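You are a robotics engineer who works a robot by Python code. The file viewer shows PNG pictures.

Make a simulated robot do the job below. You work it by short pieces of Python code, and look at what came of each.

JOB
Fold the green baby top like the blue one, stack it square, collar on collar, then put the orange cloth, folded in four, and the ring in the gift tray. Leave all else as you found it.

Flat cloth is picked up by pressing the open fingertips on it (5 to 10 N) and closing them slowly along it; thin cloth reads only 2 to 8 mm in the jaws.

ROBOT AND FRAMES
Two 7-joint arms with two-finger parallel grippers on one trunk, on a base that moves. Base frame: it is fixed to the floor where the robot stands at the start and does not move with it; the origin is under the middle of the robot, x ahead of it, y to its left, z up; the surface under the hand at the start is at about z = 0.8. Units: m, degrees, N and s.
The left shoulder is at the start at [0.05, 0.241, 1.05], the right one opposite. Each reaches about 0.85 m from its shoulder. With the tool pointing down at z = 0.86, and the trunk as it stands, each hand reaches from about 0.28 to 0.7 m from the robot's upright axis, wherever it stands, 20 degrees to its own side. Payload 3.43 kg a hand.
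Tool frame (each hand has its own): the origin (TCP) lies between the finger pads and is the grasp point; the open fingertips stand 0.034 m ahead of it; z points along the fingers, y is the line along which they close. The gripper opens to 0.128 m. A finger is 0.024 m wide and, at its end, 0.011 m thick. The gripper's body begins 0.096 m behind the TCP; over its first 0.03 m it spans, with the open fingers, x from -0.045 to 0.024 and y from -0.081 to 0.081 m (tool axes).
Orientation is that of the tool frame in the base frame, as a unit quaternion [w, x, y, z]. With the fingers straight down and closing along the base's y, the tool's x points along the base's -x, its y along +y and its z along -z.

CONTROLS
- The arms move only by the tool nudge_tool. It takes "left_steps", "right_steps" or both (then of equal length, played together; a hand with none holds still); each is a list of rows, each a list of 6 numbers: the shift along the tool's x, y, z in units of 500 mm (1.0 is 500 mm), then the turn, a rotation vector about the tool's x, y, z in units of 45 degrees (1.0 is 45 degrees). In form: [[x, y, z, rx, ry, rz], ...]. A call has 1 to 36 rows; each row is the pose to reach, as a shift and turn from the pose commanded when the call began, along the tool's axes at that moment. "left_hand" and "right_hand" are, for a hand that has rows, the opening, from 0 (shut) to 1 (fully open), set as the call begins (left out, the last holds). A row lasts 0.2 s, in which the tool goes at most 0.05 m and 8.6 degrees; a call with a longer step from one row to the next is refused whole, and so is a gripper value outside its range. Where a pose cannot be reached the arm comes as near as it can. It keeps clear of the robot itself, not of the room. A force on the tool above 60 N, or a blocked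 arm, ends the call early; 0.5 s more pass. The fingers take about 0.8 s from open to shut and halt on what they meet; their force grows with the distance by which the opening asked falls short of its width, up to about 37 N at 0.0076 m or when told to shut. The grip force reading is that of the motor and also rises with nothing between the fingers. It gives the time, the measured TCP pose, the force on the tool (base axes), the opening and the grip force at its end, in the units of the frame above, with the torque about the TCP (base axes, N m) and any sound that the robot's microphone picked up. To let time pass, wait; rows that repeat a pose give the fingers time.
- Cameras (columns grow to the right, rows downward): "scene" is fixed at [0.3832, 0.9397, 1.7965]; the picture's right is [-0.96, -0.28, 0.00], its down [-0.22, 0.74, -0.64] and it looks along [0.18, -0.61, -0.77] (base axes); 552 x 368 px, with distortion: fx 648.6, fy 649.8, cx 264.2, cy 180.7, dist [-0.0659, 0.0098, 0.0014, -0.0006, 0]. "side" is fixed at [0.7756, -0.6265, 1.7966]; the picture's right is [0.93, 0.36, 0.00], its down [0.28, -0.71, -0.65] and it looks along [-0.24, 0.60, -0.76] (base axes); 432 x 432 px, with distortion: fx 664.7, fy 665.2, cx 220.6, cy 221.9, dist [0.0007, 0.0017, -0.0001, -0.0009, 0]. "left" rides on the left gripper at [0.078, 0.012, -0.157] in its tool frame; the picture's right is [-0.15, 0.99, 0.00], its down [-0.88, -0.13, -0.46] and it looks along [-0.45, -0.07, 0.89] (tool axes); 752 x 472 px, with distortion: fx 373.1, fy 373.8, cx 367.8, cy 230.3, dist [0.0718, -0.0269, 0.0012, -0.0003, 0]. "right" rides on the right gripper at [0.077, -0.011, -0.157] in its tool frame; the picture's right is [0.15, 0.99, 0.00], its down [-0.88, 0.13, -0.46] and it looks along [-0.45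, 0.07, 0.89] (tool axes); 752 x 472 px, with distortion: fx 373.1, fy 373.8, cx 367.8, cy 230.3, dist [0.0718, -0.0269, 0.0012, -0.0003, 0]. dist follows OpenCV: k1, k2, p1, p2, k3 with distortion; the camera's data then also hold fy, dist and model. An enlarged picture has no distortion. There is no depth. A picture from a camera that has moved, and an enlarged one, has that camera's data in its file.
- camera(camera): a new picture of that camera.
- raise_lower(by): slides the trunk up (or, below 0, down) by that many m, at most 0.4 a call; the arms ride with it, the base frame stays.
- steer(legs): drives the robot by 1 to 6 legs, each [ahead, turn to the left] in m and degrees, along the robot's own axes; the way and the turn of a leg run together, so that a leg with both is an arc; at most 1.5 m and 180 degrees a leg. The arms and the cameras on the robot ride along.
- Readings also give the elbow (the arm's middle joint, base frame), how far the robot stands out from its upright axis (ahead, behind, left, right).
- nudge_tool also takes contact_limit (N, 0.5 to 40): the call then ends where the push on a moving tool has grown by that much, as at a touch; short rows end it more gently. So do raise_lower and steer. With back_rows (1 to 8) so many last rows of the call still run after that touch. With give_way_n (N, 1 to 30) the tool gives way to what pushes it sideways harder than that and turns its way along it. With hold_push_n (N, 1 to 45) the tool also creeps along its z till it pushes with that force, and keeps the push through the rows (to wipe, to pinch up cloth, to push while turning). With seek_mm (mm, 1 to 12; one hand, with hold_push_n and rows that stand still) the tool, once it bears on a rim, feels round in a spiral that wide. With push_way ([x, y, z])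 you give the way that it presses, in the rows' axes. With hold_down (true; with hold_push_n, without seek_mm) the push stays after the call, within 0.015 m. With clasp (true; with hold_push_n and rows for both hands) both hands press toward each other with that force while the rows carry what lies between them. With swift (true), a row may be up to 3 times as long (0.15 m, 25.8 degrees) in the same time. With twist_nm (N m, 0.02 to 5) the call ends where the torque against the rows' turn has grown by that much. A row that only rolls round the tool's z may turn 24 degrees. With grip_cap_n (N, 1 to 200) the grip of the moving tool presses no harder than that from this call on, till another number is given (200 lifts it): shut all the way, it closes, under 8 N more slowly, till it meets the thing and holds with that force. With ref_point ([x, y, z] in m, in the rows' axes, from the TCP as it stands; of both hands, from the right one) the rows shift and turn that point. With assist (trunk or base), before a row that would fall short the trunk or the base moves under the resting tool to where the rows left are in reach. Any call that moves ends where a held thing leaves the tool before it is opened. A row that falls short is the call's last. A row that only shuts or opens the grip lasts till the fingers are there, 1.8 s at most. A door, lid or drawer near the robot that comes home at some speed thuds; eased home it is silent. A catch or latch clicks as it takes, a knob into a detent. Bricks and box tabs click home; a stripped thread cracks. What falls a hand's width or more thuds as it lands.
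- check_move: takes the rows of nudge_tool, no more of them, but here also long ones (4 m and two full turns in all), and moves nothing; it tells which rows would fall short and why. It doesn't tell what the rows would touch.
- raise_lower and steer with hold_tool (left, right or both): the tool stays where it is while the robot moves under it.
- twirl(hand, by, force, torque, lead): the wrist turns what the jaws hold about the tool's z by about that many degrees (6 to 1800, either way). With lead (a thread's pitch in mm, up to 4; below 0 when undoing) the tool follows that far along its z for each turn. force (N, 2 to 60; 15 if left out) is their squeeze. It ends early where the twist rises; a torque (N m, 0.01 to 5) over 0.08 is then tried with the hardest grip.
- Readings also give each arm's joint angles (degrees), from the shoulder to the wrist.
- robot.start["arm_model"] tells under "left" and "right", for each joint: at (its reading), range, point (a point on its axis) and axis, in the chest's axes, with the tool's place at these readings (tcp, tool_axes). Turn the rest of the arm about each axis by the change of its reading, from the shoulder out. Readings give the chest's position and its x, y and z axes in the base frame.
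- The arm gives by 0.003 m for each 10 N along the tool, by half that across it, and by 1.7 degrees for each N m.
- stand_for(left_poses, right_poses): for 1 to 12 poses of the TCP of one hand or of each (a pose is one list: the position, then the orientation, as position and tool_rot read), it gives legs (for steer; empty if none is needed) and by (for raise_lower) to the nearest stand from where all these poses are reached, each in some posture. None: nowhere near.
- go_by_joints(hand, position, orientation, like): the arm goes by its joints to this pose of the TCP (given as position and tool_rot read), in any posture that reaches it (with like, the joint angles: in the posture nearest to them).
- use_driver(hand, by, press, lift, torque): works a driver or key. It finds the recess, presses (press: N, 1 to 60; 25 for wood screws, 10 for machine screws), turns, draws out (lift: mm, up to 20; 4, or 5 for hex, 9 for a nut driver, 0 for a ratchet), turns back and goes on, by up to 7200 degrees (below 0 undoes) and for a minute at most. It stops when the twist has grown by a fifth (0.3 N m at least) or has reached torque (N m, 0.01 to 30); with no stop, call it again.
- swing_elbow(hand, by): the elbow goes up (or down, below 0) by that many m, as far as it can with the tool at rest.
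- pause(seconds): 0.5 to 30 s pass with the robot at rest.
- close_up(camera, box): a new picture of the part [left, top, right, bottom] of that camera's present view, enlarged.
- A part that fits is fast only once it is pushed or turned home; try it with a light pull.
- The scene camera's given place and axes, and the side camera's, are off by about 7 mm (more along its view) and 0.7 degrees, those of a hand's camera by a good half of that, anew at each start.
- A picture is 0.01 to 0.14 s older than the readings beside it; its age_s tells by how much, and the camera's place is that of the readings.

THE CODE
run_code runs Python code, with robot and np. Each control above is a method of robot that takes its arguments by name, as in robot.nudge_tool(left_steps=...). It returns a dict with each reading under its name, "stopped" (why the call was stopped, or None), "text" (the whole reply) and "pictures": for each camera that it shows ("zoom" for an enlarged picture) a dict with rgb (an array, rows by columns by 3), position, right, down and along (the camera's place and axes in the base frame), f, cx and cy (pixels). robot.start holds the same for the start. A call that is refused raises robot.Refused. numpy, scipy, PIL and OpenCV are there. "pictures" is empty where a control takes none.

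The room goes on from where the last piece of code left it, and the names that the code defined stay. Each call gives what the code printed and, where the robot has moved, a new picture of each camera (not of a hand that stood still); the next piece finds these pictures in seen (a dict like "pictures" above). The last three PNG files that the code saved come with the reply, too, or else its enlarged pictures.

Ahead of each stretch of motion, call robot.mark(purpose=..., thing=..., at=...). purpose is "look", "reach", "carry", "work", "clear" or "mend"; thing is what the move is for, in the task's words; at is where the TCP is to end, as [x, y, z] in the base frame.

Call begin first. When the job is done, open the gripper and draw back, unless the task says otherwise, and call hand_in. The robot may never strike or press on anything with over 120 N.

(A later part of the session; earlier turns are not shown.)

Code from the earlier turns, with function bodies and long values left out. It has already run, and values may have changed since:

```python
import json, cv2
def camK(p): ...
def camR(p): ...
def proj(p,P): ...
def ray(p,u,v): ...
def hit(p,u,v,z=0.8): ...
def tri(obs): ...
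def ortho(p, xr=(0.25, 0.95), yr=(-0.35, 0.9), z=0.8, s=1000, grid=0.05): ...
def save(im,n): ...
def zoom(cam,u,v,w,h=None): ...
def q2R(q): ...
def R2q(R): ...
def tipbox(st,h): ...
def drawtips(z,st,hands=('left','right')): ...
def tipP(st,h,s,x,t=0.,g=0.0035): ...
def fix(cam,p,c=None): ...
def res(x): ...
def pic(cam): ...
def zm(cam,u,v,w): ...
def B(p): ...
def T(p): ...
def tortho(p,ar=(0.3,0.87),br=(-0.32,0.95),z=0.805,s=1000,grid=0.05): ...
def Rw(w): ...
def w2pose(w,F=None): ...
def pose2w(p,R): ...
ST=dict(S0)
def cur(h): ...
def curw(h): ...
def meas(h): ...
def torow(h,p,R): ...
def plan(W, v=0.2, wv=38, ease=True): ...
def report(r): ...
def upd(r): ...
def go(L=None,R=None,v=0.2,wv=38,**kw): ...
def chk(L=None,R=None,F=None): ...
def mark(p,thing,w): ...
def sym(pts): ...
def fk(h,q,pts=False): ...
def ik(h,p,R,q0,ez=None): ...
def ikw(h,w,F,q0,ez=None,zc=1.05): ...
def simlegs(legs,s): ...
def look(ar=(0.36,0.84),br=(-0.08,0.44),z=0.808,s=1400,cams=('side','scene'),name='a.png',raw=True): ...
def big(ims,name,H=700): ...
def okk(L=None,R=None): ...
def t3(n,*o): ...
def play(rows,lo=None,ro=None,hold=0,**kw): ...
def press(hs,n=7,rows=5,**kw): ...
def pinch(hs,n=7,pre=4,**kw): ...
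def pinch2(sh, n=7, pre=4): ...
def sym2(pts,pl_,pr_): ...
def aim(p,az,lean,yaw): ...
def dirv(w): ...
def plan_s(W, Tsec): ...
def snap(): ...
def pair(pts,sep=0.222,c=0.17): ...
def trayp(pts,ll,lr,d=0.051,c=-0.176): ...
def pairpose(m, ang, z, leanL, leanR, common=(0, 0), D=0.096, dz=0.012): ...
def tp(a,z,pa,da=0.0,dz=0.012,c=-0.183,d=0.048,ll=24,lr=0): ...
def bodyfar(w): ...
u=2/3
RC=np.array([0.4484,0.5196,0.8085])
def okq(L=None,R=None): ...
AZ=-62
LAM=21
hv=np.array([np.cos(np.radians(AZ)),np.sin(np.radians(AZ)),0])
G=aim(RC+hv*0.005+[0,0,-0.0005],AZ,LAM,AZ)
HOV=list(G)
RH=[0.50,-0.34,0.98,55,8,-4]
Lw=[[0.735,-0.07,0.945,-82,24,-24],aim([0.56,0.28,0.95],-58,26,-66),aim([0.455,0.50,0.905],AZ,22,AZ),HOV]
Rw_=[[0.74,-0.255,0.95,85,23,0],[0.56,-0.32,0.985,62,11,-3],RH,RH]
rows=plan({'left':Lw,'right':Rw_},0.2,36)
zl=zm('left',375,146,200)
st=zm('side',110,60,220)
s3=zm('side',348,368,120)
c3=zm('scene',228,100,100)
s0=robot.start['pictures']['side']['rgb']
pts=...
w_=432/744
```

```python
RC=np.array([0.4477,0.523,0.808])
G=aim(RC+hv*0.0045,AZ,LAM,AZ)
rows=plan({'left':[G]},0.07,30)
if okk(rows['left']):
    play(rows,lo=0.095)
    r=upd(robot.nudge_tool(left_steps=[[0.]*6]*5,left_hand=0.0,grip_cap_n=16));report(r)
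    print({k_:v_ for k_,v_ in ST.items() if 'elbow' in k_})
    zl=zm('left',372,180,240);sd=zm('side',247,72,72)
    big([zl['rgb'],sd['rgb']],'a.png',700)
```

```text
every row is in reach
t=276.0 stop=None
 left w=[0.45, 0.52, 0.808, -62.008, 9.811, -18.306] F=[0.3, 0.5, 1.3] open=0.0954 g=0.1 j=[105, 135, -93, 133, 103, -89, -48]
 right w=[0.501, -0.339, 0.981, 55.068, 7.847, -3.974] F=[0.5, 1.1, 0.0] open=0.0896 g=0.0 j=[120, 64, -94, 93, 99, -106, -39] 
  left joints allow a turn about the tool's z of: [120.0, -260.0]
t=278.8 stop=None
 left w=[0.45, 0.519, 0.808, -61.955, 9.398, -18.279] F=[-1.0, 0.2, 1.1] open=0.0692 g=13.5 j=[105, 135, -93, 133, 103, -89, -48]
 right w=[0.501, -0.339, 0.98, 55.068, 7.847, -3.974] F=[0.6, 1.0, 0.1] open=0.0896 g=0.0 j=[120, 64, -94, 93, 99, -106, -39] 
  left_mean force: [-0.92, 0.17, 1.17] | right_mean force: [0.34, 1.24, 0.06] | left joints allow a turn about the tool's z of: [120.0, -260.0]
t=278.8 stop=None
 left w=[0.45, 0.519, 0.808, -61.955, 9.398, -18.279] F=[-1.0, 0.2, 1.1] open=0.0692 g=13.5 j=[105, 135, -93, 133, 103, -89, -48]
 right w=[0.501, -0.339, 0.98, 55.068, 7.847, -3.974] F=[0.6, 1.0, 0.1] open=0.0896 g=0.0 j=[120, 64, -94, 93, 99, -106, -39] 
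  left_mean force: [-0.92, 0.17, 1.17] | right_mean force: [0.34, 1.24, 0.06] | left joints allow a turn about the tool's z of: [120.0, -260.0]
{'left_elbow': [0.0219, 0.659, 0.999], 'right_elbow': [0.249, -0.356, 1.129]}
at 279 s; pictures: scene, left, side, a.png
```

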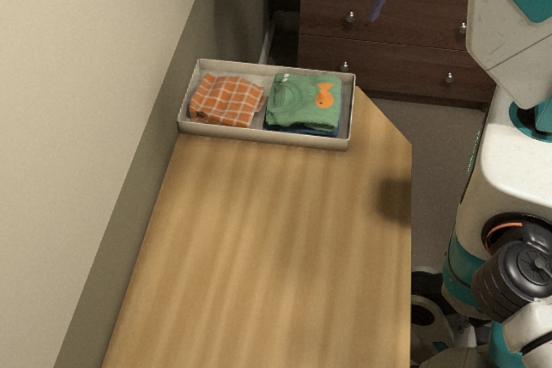

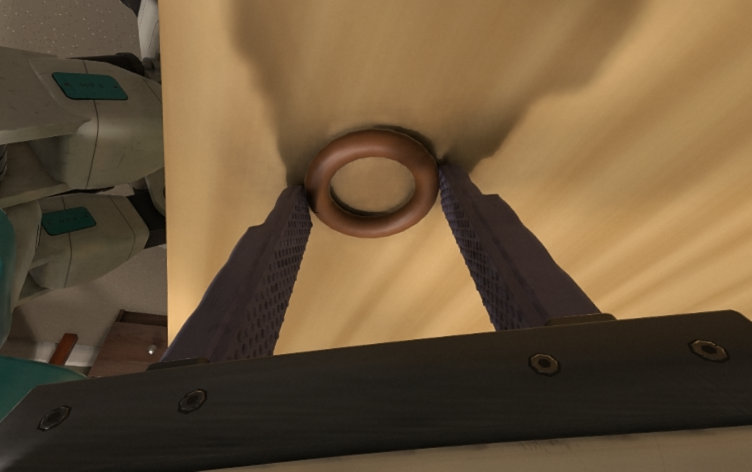

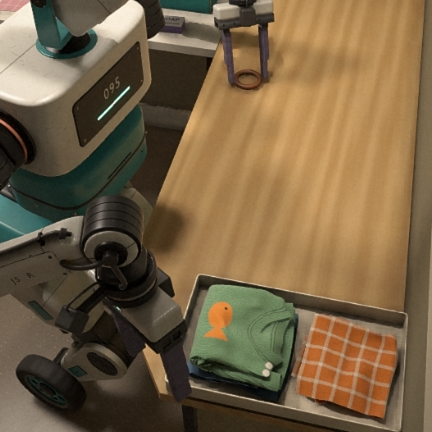

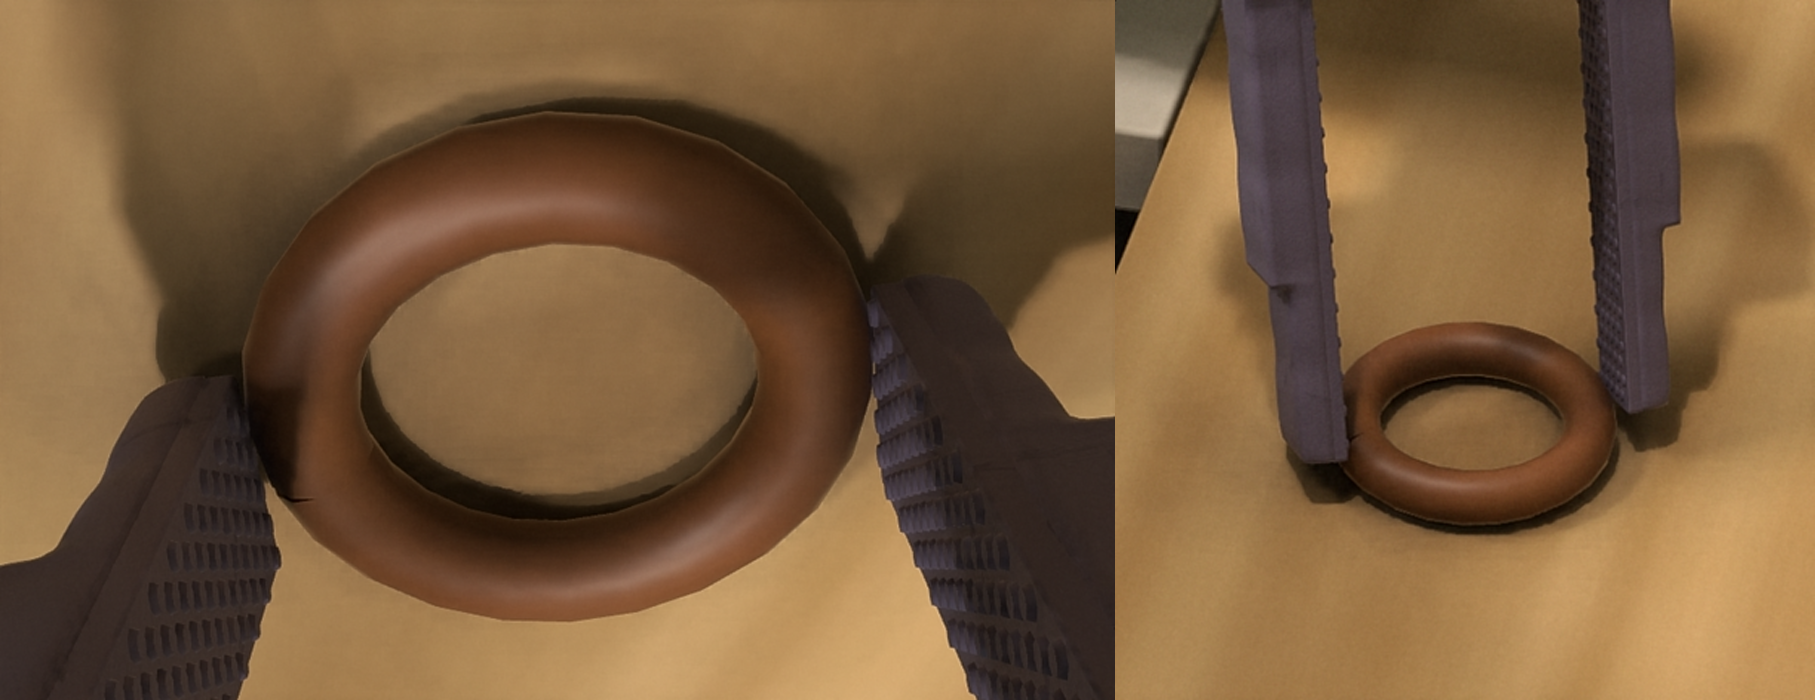

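```python
PLc=np.array([0.764,-0.160,0.830]);h2=np.array([np.cos(np.radians(-45)),np.sin(np.radians(-45)),0])
PW=aim(PLc+h2*0.0045,-45,32,-45)
mark('carry','ring',PW)
Lw=[aim([0.452,0.516,0.828],AZ,LAM,AZ),aim([0.475,0.47,0.842],AZ+2,LAM,AZ+2)]
rows=plan({'left':Lw},0.08,30)
if okk(rows['left']):
    play(rows)
    zl=zm('left',372,180,240);sd=zm('side',262,85,72)
    big([zl['rgb'],sd['rgb']],'a.png',700)
```

```text
every row is in reach
t=280.5 stop=None
 left w=[0.475, 0.47, 0.842, -59.974, 10.644, -18.615] F=[0.5, 1.0, 0.0] open=0.0692 g=14.0 j=[105, 126, -88, 138, 106, -88, -32]
 right w=[0.501, -0.339, 0.98, 55.068, 7.847, -3.974] F=[0.8, 1.2, -0.3] open=0.0896 g=0.0 j=[120, 64, -94, 93, 99, -106, -39] 
  left joints allow a turn about the tool's z of: [140.0, -210.0]
at 280 s; pictures: scene, left, side, a.png
```

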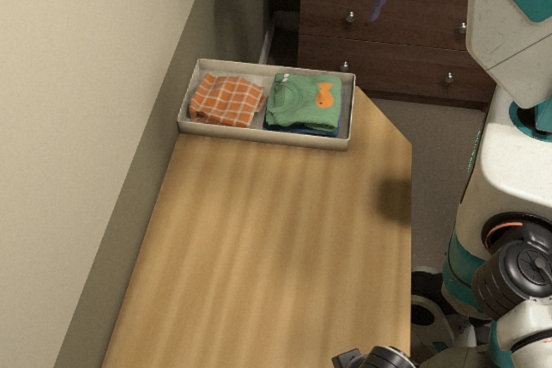

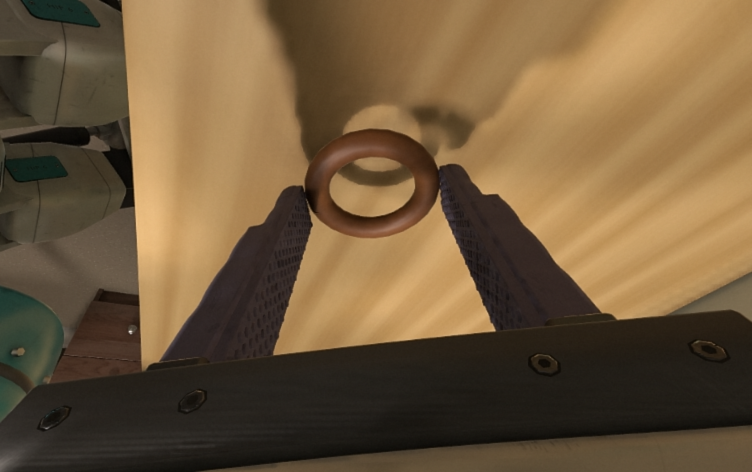

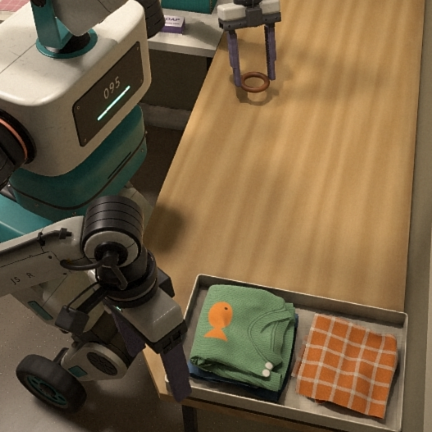

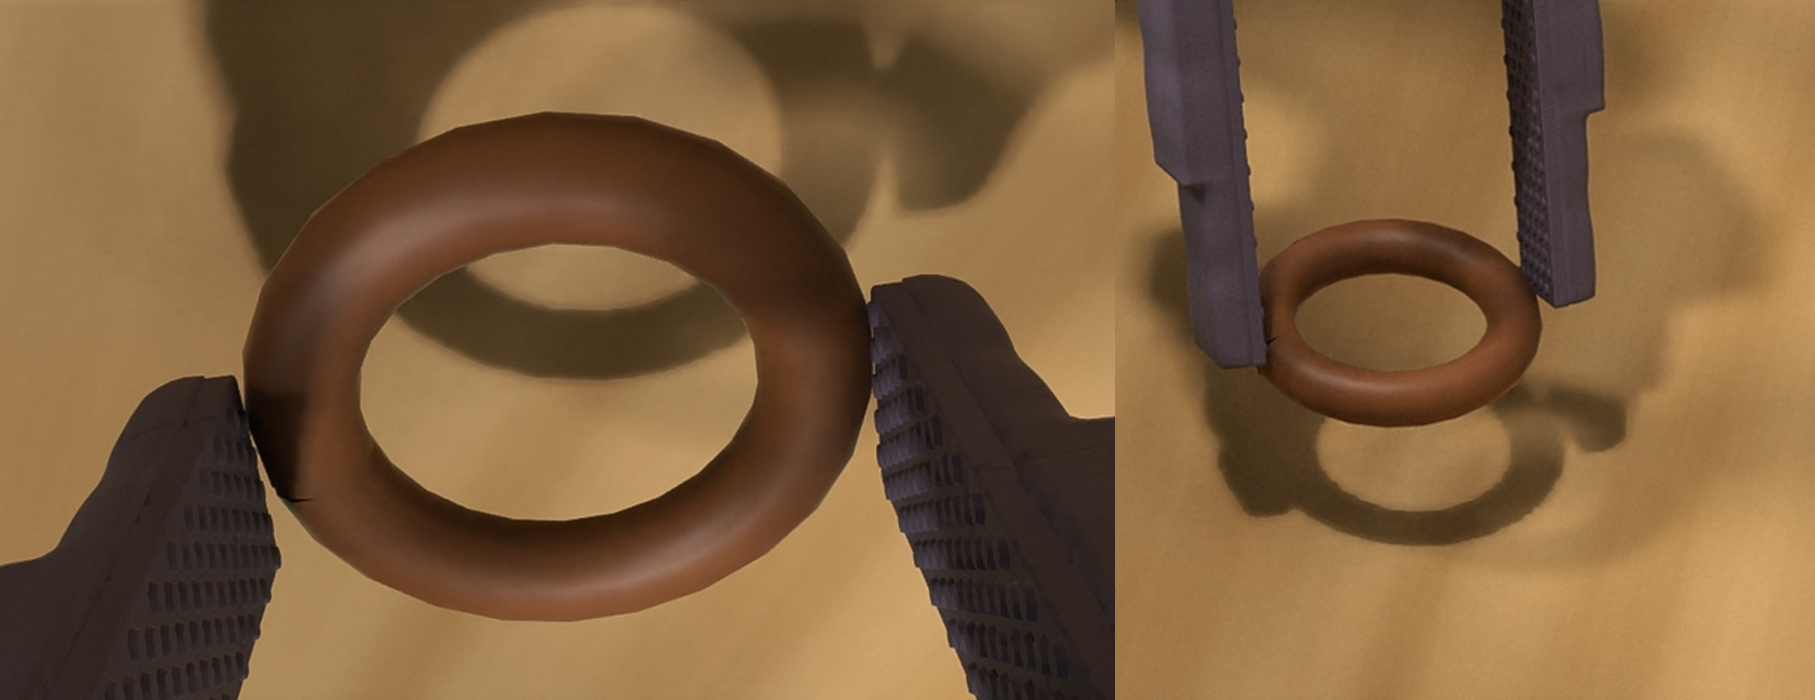

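```python
PW=aim(np.array([0.762,-0.163,0.826])+h2*0.0045,-45,32,-45)
Lw=[aim([0.62,0.22,0.86],-52,25,-52),aim([0.728,-0.03,0.874],-46,31,-46),aim([0.760,-0.150,0.862],-45,33,-45)]
rows=plan({'left':Lw},0.18,30)
rows2=[list(np.array(Lw[-1])+(np.array(PW)-np.array(Lw[-1]))*t) for t in (0.25,0.5,0.72,0.9,1.0)]
rows={'left':rows['left']+rows2};print(len(rows['left']))
if okk(rows['left']):
    play(rows)
    zl=zm('left',372,190,420);sd=zm('side',335,355,150);sc=zm('scene',230,100,120)
    big([sc['rgb'],sd['rgb']],'a.png',700);big([zl['rgb']],'b.png',700)
```

```text
26
left hand would fall short: row 25, 26 (row 25: the arm would meet the robot's body; short by 0.004 m and 0.0 degrees; no clear posture reaches the last pose from here; it does with the base 0.1 m ahead and 0.0 to the left; it does with the tool turned by [-9.0, -12.0, 0.0] degrees about the base axes; with assist the robot looks for a place from which the rows are in reach)
at 280 s; pictures: scene, side
```

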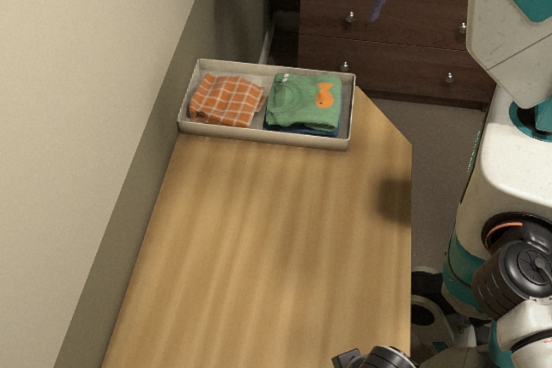

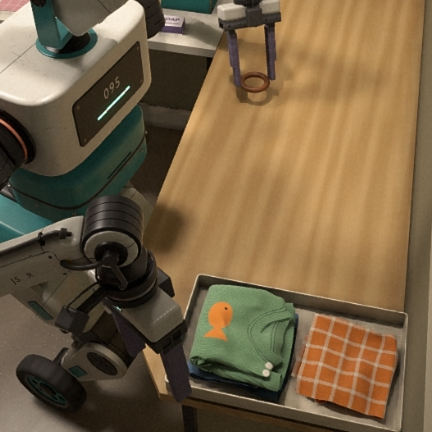

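```python
PW=aim(np.array([0.760,-0.159,0.827])+h2*0.0045,-45,34,-45)
Lw=[aim([0.62,0.22,0.86],-52,25,-52),aim([0.728,-0.03,0.876],-46,32,-46),aim([0.758,-0.146,0.864],-45,34,-45)]
rows=plan({'left':Lw},0.18,30)
rows2=[list(np.array(Lw[-1])+(np.array(PW)-np.array(Lw[-1]))*t) for t in (0.25,0.5,0.72,0.9,1.0)]
rows={'left':rows['left']+rows2};print(len(rows['left']))
if okk(rows['left']):
    mark('carry','ring',PW)
    play(rows)
    zl=zm('left',372,190,420);sd=zm('side',335,355,150);sc=zm('scene',230,100,120)
    big([sc['rgb'],sd['rgb']],'a.png',700);big([zl['rgb']],'b.png',700)
```

```text
26
every row is in reach
t=282.1 stop=stopped in row 5 (left hand): the held thing left the tool; the commanded pose is now the measured one
 left w=[0.545, 0.358, 0.85, -56.161, 12.319, -18.51] F=[-0.3, 2.1, 0.0] open=0.0534 g=0.0 j=[100, 97, -88, 139, 98, -77, 0]
 right w=[0.501, -0.339, 0.98, 55.068, 7.847, -3.974] F=[-0.4, -1.2, 0.6] open=0.0896 g=0.0 j=[120, 64, -94, 93, 99, -106, -39] 
  left joints allow a turn about the tool's z of: [170.0, -170.0] | stopped in row 5 (left hand): the held thing left the tool; the commanded pose is now the measured one
at 282 s; pictures: scene, left, side, a.png, b.png
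```

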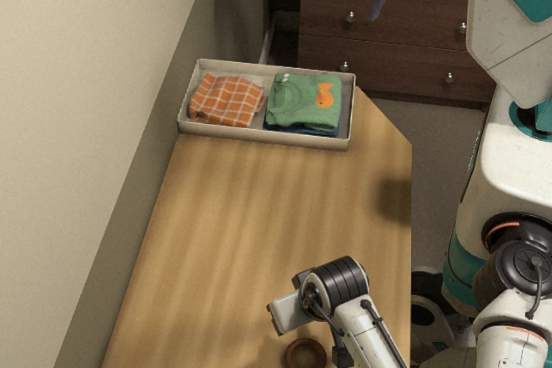

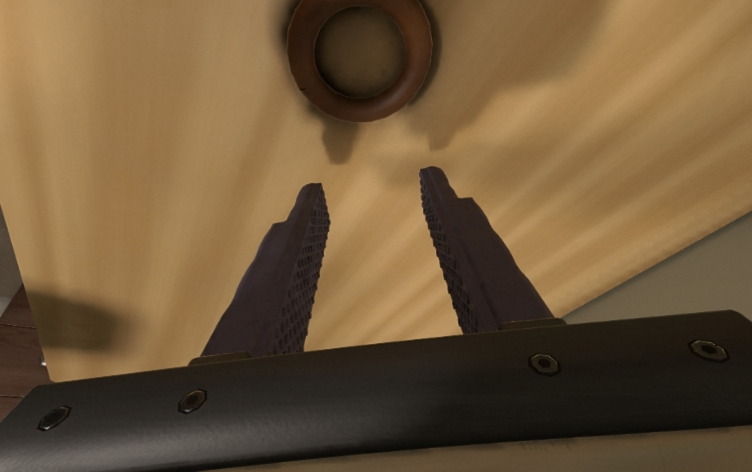

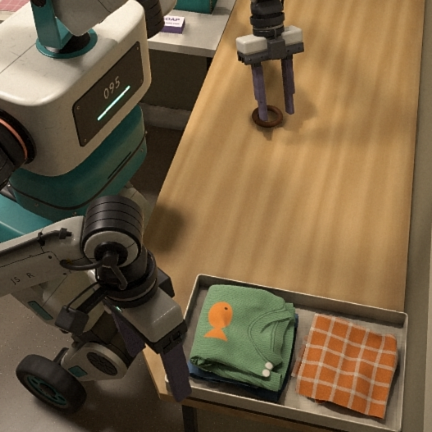

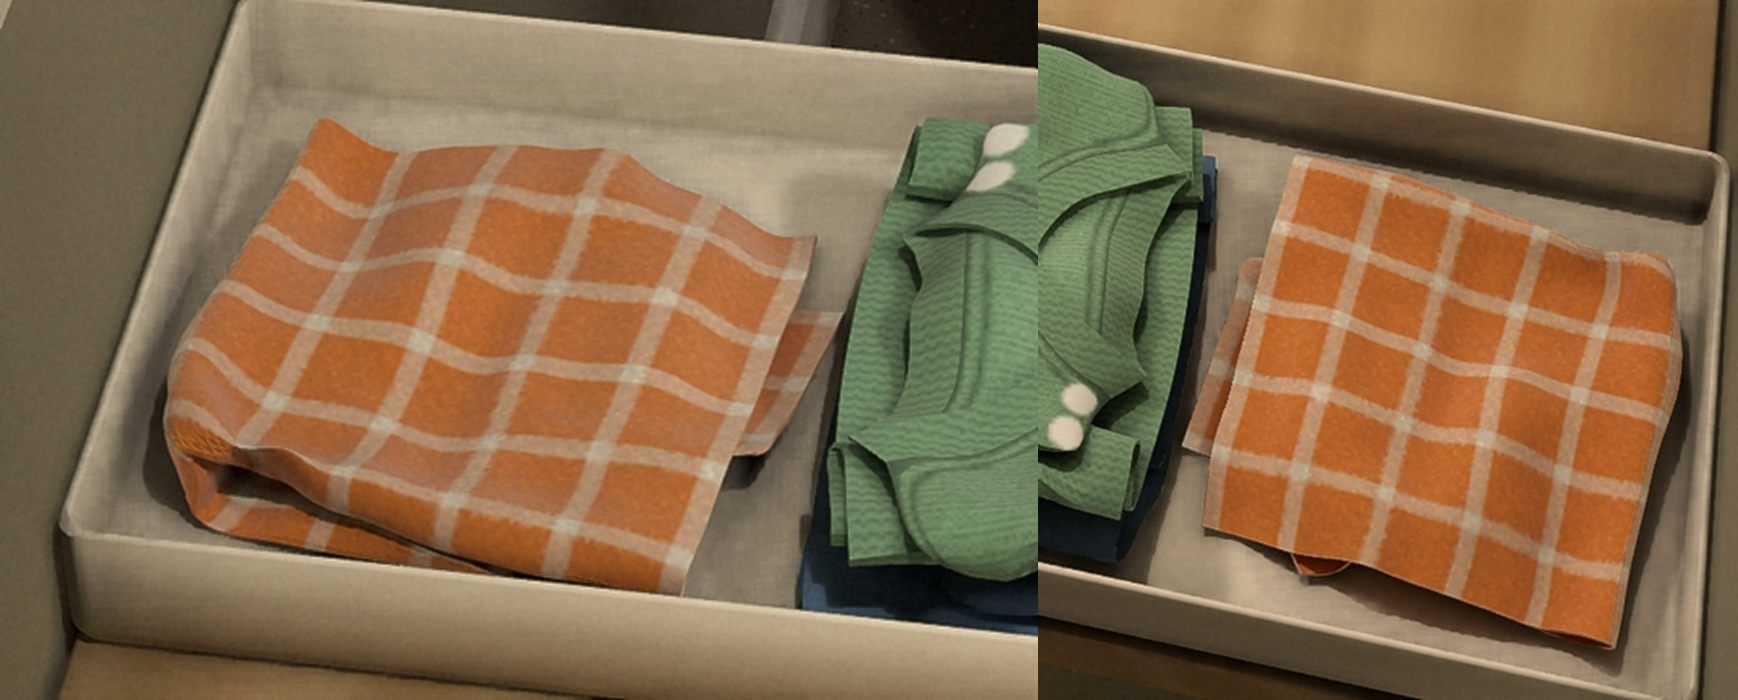

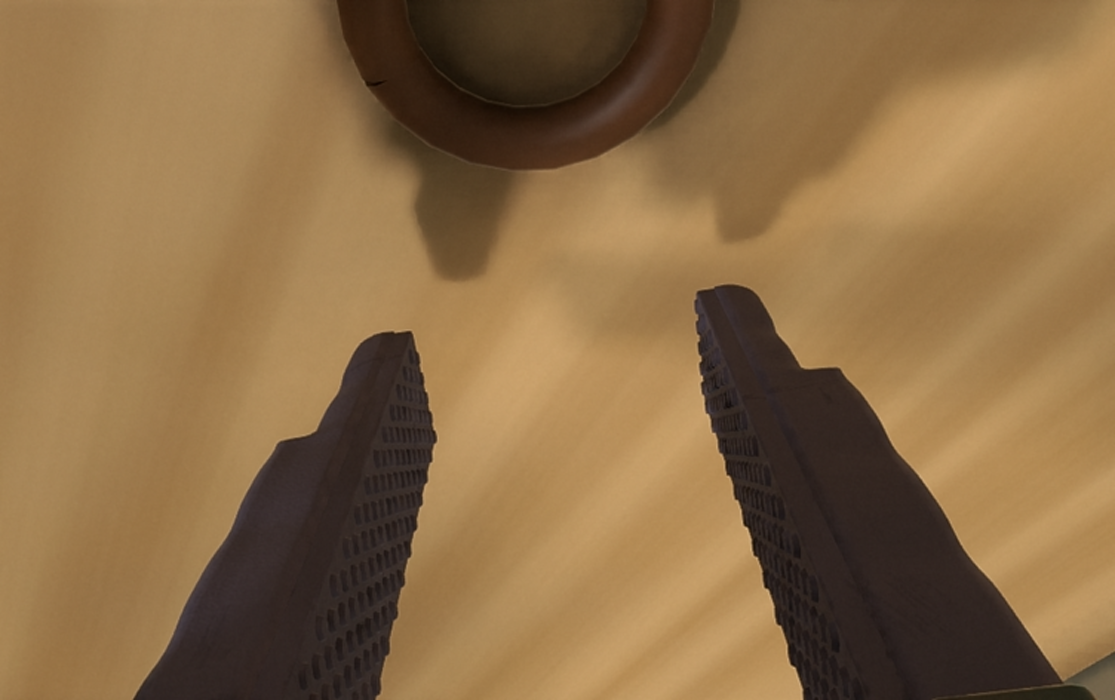

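```python
pl=pic('left');sc=zm('scene',305,335,92);sd=zm('side',267,112,72)
big([sc['rgb'],sd['rgb']],'a.png',744)
def circ(p,pts,z=0.8085,s=1):
    P=np.array([T(hit(p,x*s,y*s,z))[:2] for x,y in pts]);A=np.c_[2*P,np.ones(len(P))];s_=np.linalg.lstsq(A,(P**2).sum(1),rcond=None)[0]
    return s_[:2],np.sqrt(s_[2]+s_[0]**2+s_[1]**2)
print(circ(pl,[(287,45),(298,90),(330,115),(360,123),(400,110),(425,82),(433,40),(421,3),(298,5)]))
print(circ(pl,[(315,50),(330,85),(360,98),(392,84),(405,48),(390,16),(360,7),(330,18)]))
```

```text
(array([0.5167, 0.4063]), np.float64(0.03624418778510309))
(array([0.5162, 0.4073]), np.float64(0.022080977768296033))
at 284 s; pictures: a.png
```

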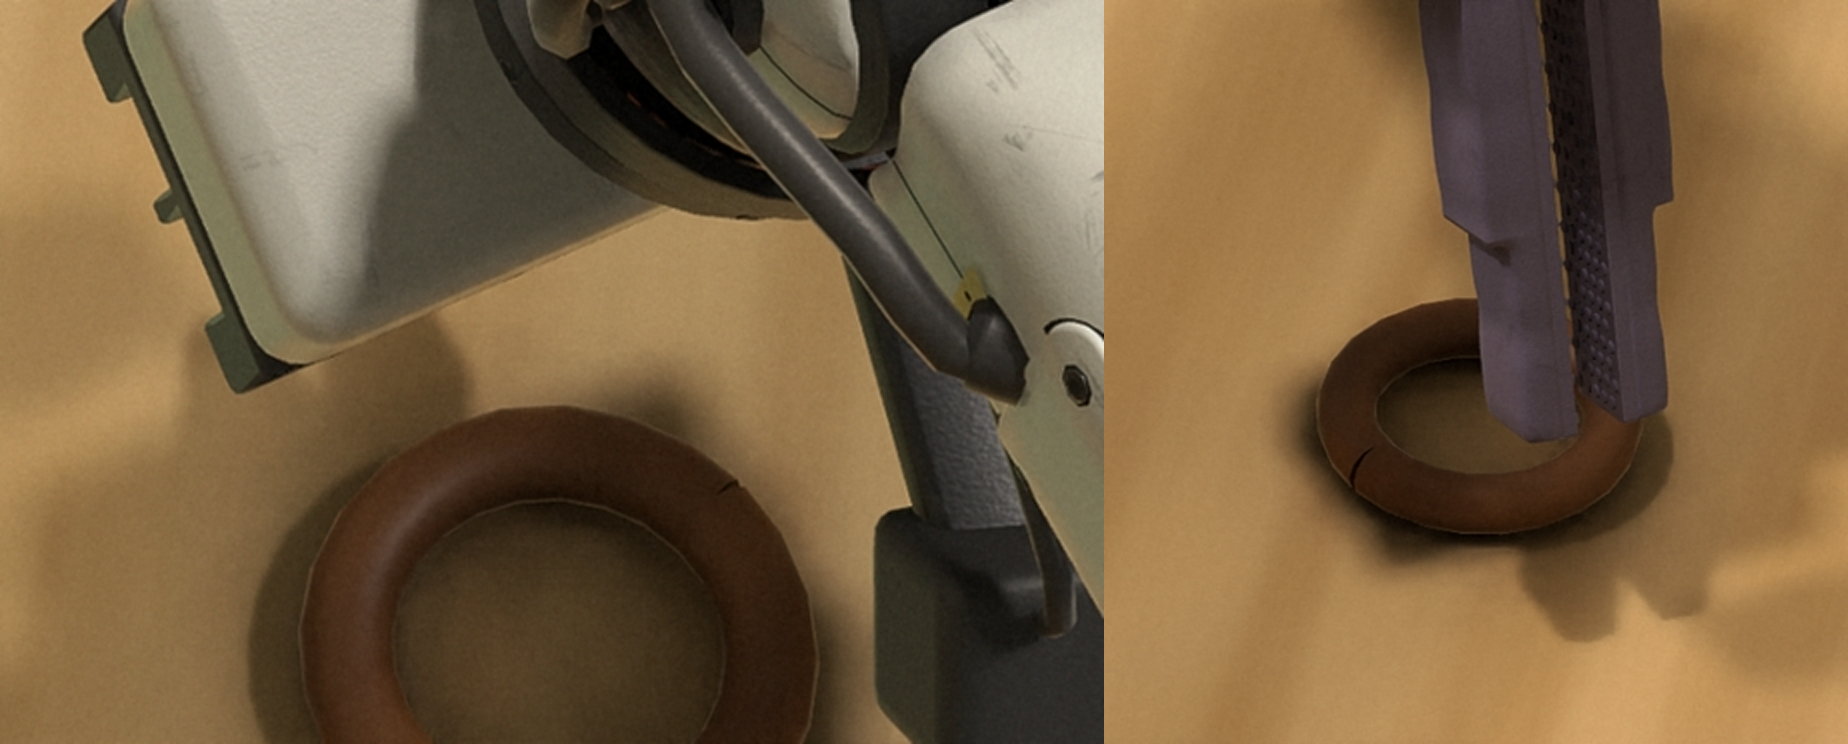

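```python
print(circ(sc,[(300,640),(330,520),(420,435),(550,405),(690,445),(790,540),(818,660)],s=0.5))
RC=np.array([0.5165,0.4065,0.8035])
G=[RC[0],RC[1],RC[2],-52,0,0]
Lw=[[0.528,0.388,0.853,-54,6,-9],[RC[0],RC[1],0.832,-52,0,0],[RC[0],RC[1],0.809,-52,0,0]]
rows=plan({'left':Lw},0.07,22);print(len(rows['left']))
if okk(rows['left']+[G]):
    mark('mend','ring',G)
    play(rows,lo=0.098)
    zl=zm('left',372,180,260);sd=zm('side',267,108,72)
    big([zl['rgb'],sd['rgb']],'a.png',700)
```

```text
(array([0.5197, 0.402 ]), np.float64(0.035291455481940015))
9
every row is in reach
t=286.7 stop=None
 left w=[0.516, 0.407, 0.809, -51.994, -0.0, 0.0] F=[1.5, 0.7, 0.8] open=0.0978 g=0.1 j=[95, 87, -89, 135, 94, -94, 11]
 right w=[0.501, -0.339, 0.98, 55.068, 7.802, -3.869] F=[0.1, -1.6, 0.2] open=0.0896 g=0.0 j=[120, 64, -94, 93, 99, -106, -39] 
  left joints allow a turn about the tool's z of: [180.0, -160.0]
at 287 s; pictures: scene, left, side, a.png
```

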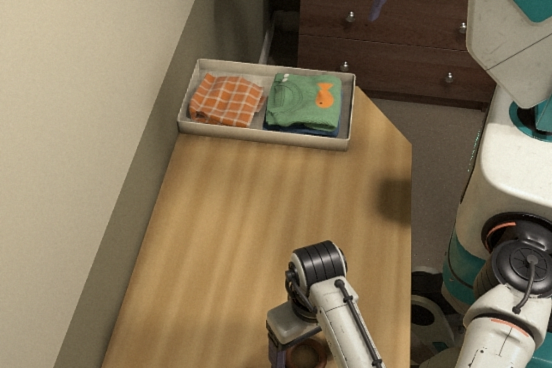

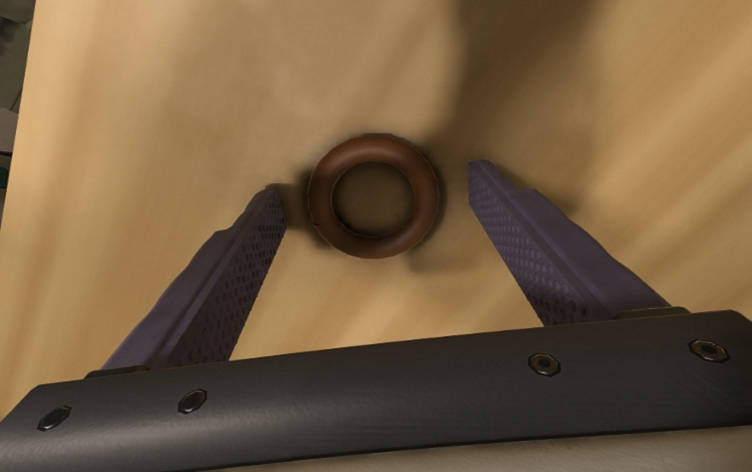

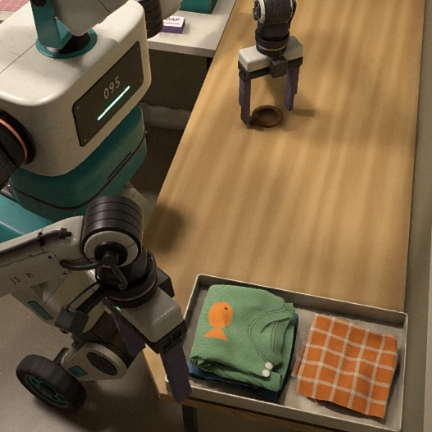

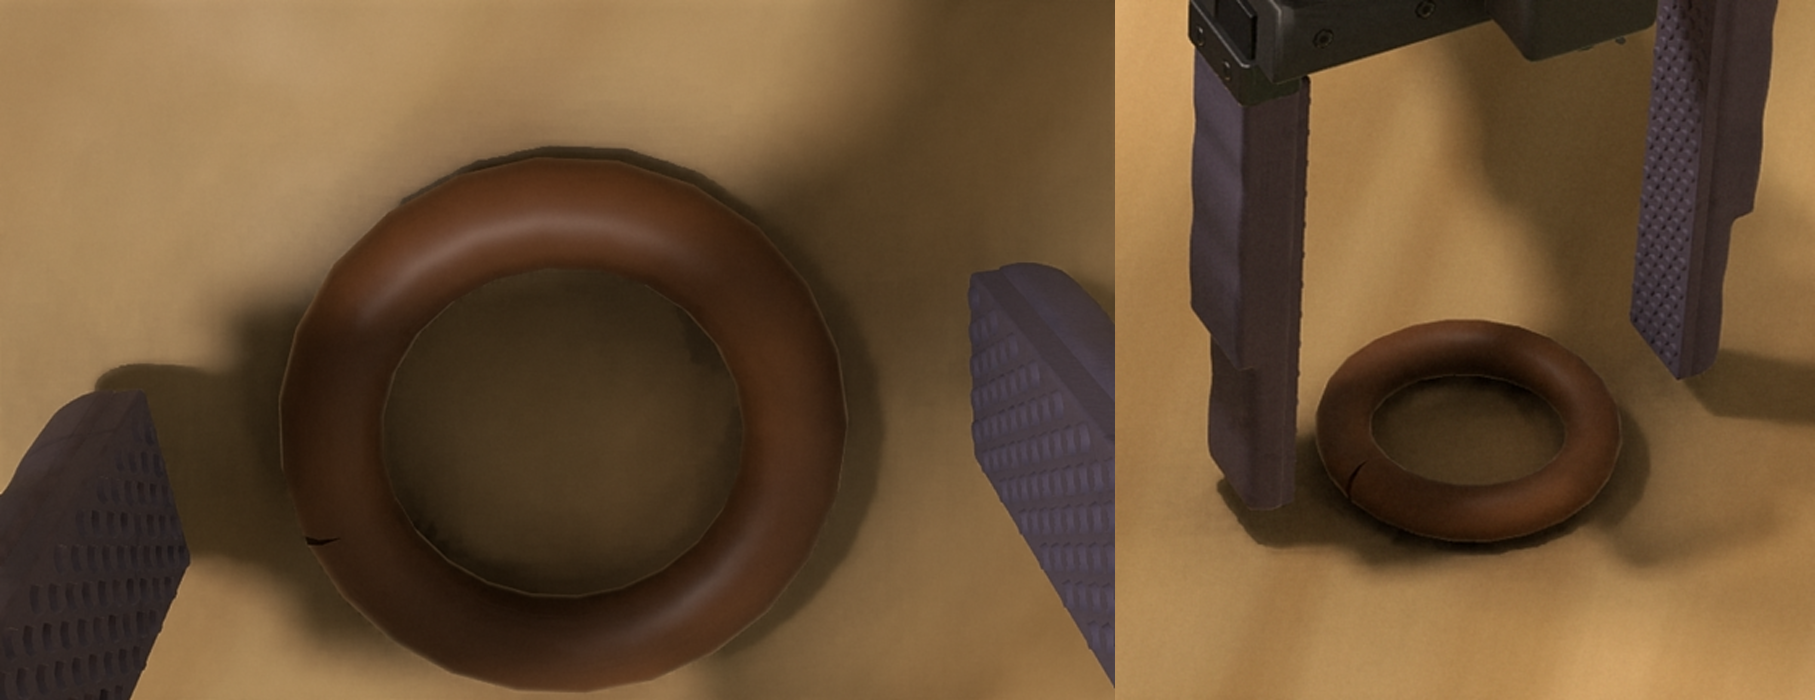

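```python
G=[RC[0],RC[1],0.8012,-52,0,0]
play({'left':[[RC[0],RC[1],0.805,-52,0,0],[RC[0],RC[1],0.8025,-52,0,0],G]},hold=1)
r=upd(robot.nudge_tool(left_steps=[[0.]*6]*2,left_hand=0.0,grip_cap_n=22))
zl=zm('left',372,190,240);sd=zm('side',267,108,72)
big([zl['rgb'],sd['rgb']],'a.png',700)
```

```text
t=287.6 stop=None
 left w=[0.517, 0.406, 0.801, -51.994, -0.057, -0.099] F=[0.7, 2.1, 0.2] open=0.0978 g=0.1 j=[94, 87, -89, 135, 93, -93, 11]
 right w=[0.501, -0.339, 0.98, 55.068, 7.847, -3.974] F=[0.1, -1.7, 0.0] open=0.0896 g=0.1 j=[120, 64, -94, 93, 99, -106, -39] 
  left joints allow a turn about the tool's z of: [180.0, -160.0]
t=289.6 stop=None
 left w=[0.517, 0.406, 0.801, -51.994, -0.057, -0.099] F=[0.5, 2.1, -0.1] open=0.0683 g=21.2 j=[94, 87, -89, 135, 93, -93, 11]
 right w=[0.501, -0.339, 0.98, 55.068, 7.847, -3.974] F=[-0.0, -1.5, 0.2] open=0.0896 g=0.1 j=[120, 64, -94, 93, 99, -106, -39] 
  left_mean force: [0.35, 2.13, 0.14] | right_mean force: [0.32, -1.6, 0.2] | left joints allow a turn about the tool's z of: [180.0, -160.0]
at 290 s; pictures: scene, left, side, a.png
```

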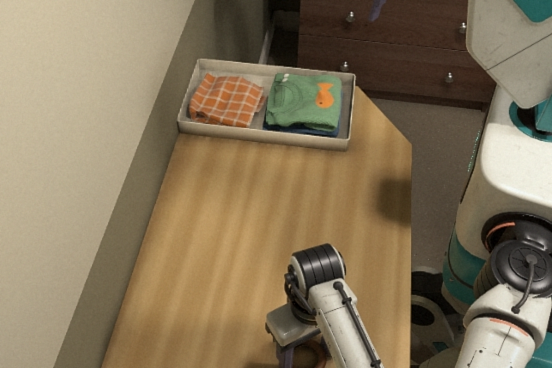

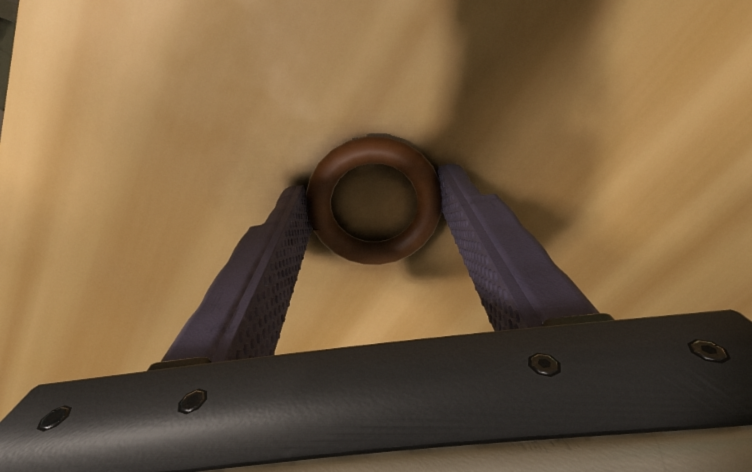

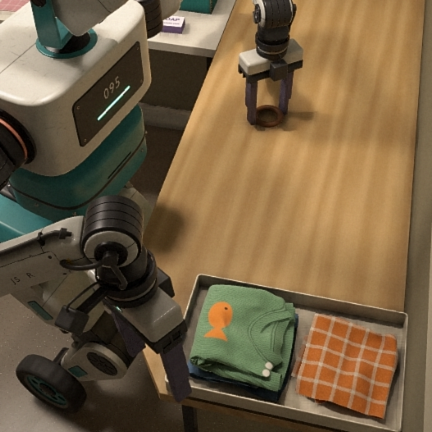

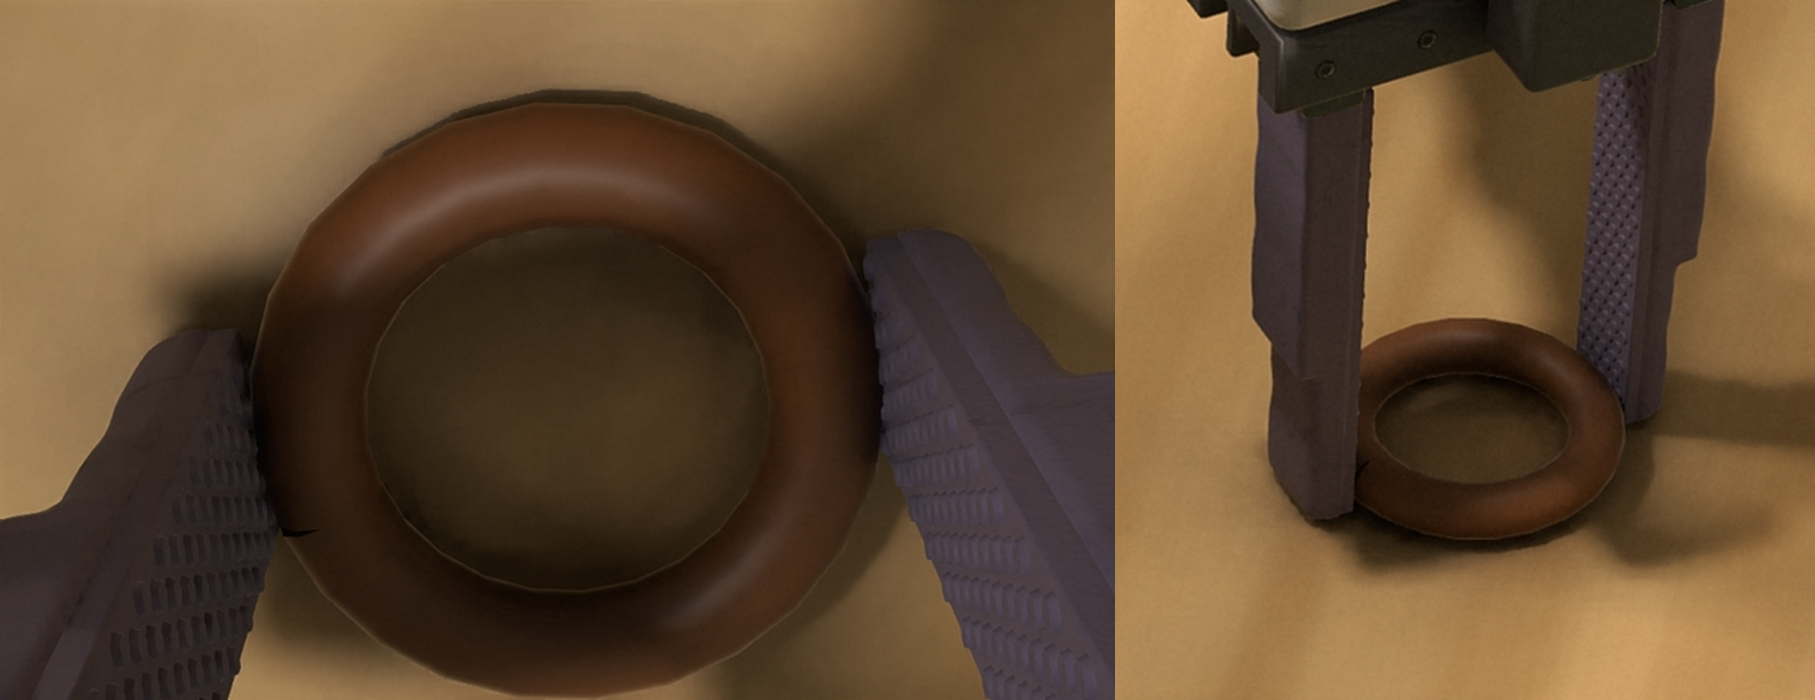

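```python
PW=aim([0.751,-0.153,0.828],-45,30.5,-45)
Lw=[[0.522,0.397,0.822,-52,0.5,-0.5],aim([0.625,0.20,0.842],-49,12,-49),aim([0.712,-0.005,0.876],-46,25,-46),aim([0.749,-0.140,0.868],-45,30.5,-45)]
rows=plan({'left':Lw},0.15,25)
rows2=[list(np.array(Lw[-1])+(np.array(PW)-np.array(Lw[-1]))*t) for t in (0.25,0.5,0.72,0.9,1.0)]
rows={'left':rows['left']+rows2};print(len(rows['left']))
if okk(rows['left']):
    mark('carry','ring',PW)
    play(rows)
    zl=zm('left',372,190,420);sd=zm('side',335,355,150);sc=zm('scene',230,100,120)
    big([sc['rgb'],sd['rgb']],'a.png',700);big([zl['rgb']],'b.png',700)
```

```text
27
every row is in reach
t=295.3 stop=None
 left w=[0.751, -0.153, 0.827, -45.183, 21.375, -21.521] F=[-1.7, 0.7, 0.9] open=0.0683 g=20.6 j=[90, -14, -87, 37, 76, -64, 23]
 right w=[0.501, -0.339, 0.98, 55.068, 7.802, -3.869] F=[-0.6, 0.6, 1.5] open=0.0896 g=0.1 j=[120, 64, -94, 93, 99, -106, -39] 
  left joints allow a turn about the tool's z of: [190.0, -150.0]
at 295 s; pictures: scene, left, side, a.png, b.png
```

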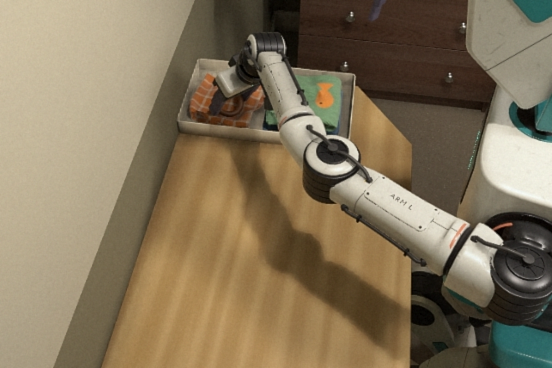

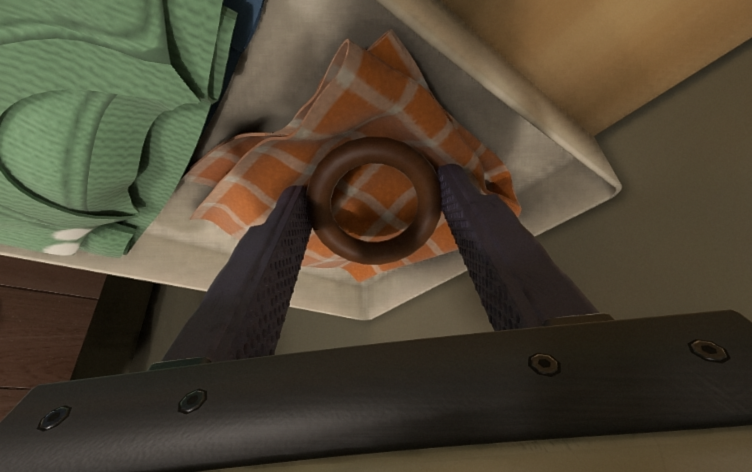

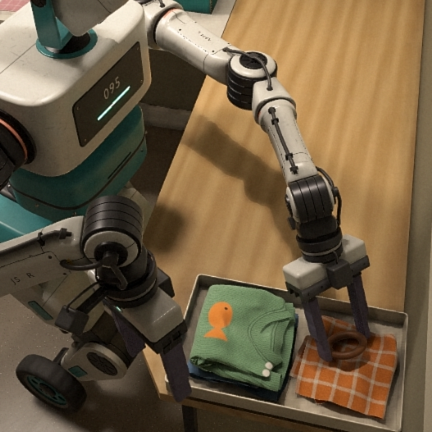

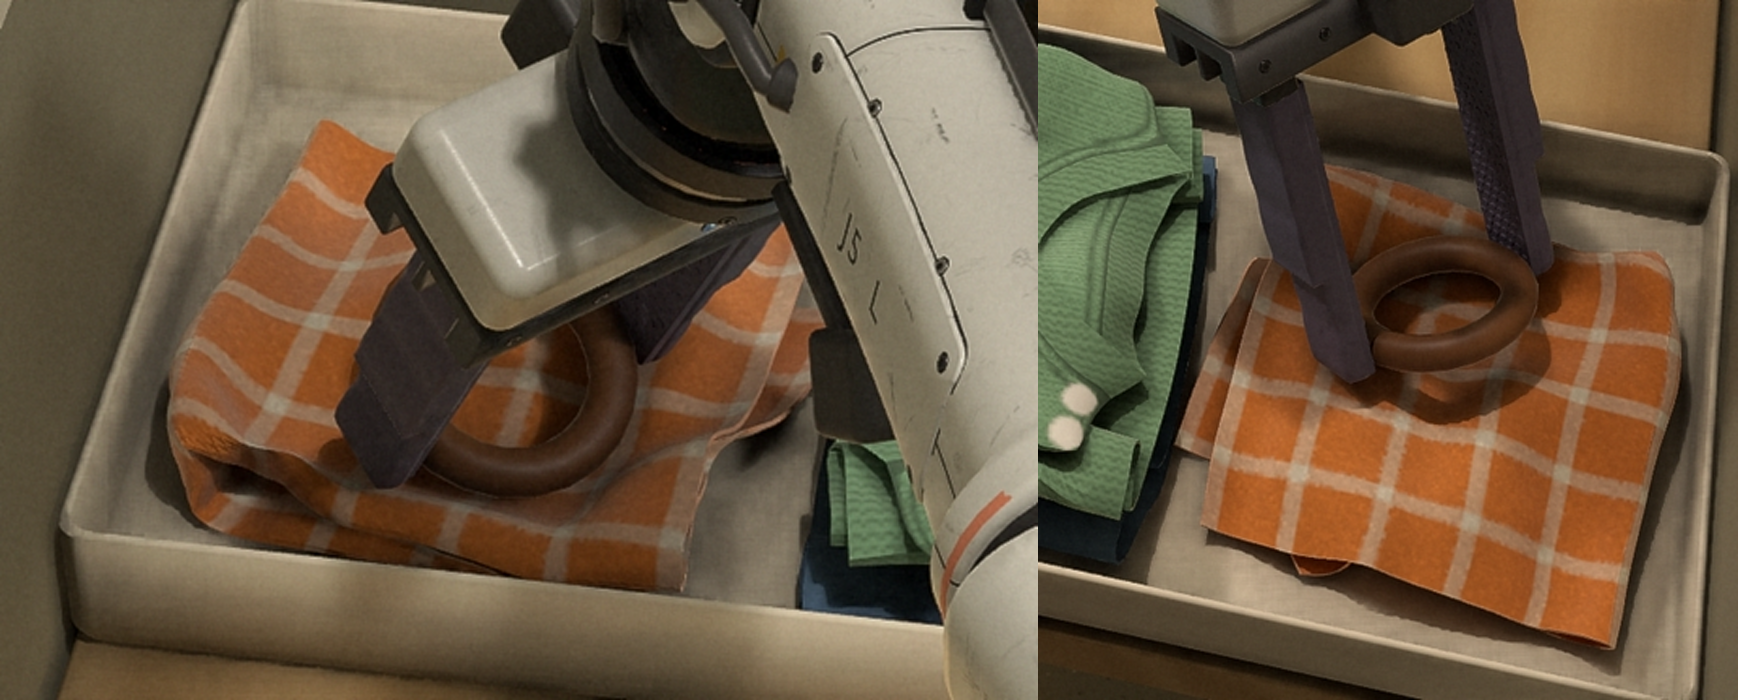

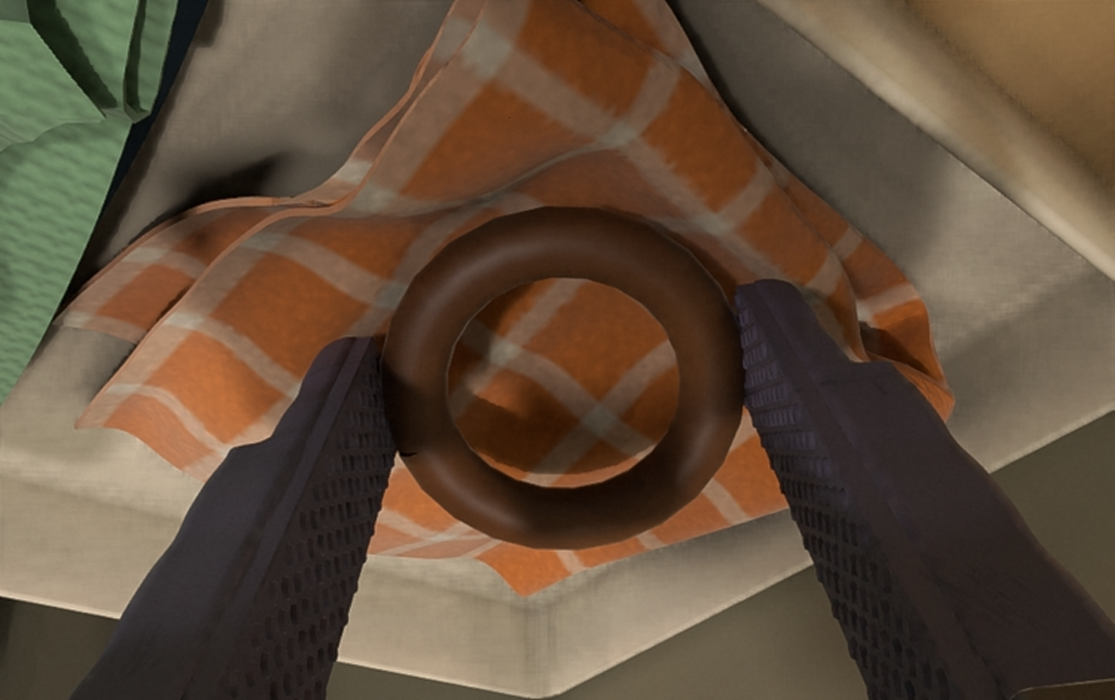

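```python
w0=curw('left');d0=dirv(w0)
LH=[0.56,0.30,0.99,-35,6,-8]
w1=list(w0);w1[:3]=np.array(w0[:3])-d0*0.03+[0,0,0.012]
Lw=[w1,aim([0.70,-0.06,0.93],-45,28,-45),LH]
rows=plan({'left':Lw},0.18,30)
rows={'left':[list(w0)]*4+rows['left']};print(len(rows['left']))
if okk(rows['left']):
    mark('clear','ring',LH)
    play(rows,lo=0.09)
    sd=zm('side',290,360,250);sc=zm('scene',265,100,200)
    big([sc['rgb'],sd['rgb']],'a.png',700)
    s3=zm('side',348,368,120);c3=zm('scene',228,100,100);big([c3['rgb'],s3['rgb']],'b.png',744)
```

```text
21
every row is in reach
t=300.3 stop=None
 left w=[0.557, 0.3, 0.99, -34.905, 6.385, -8.197] F=[-0.5, 2.3, 0.2] open=0.0904 g=0.0 j=[111, 63, -72, 119, 114, -107, 42]
 right w=[0.501, -0.339, 0.98, 55.068, 7.802, -3.869] F=[-1.7, 0.3, -0.4] open=0.0896 g=0.0 j=[120, 64, -94, 93, 99, -106, -39] 
  left joints allow a turn about the tool's z of: [210.0, -130.0]
at 300 s; pictures: scene, left, side, a.png, b.png
```

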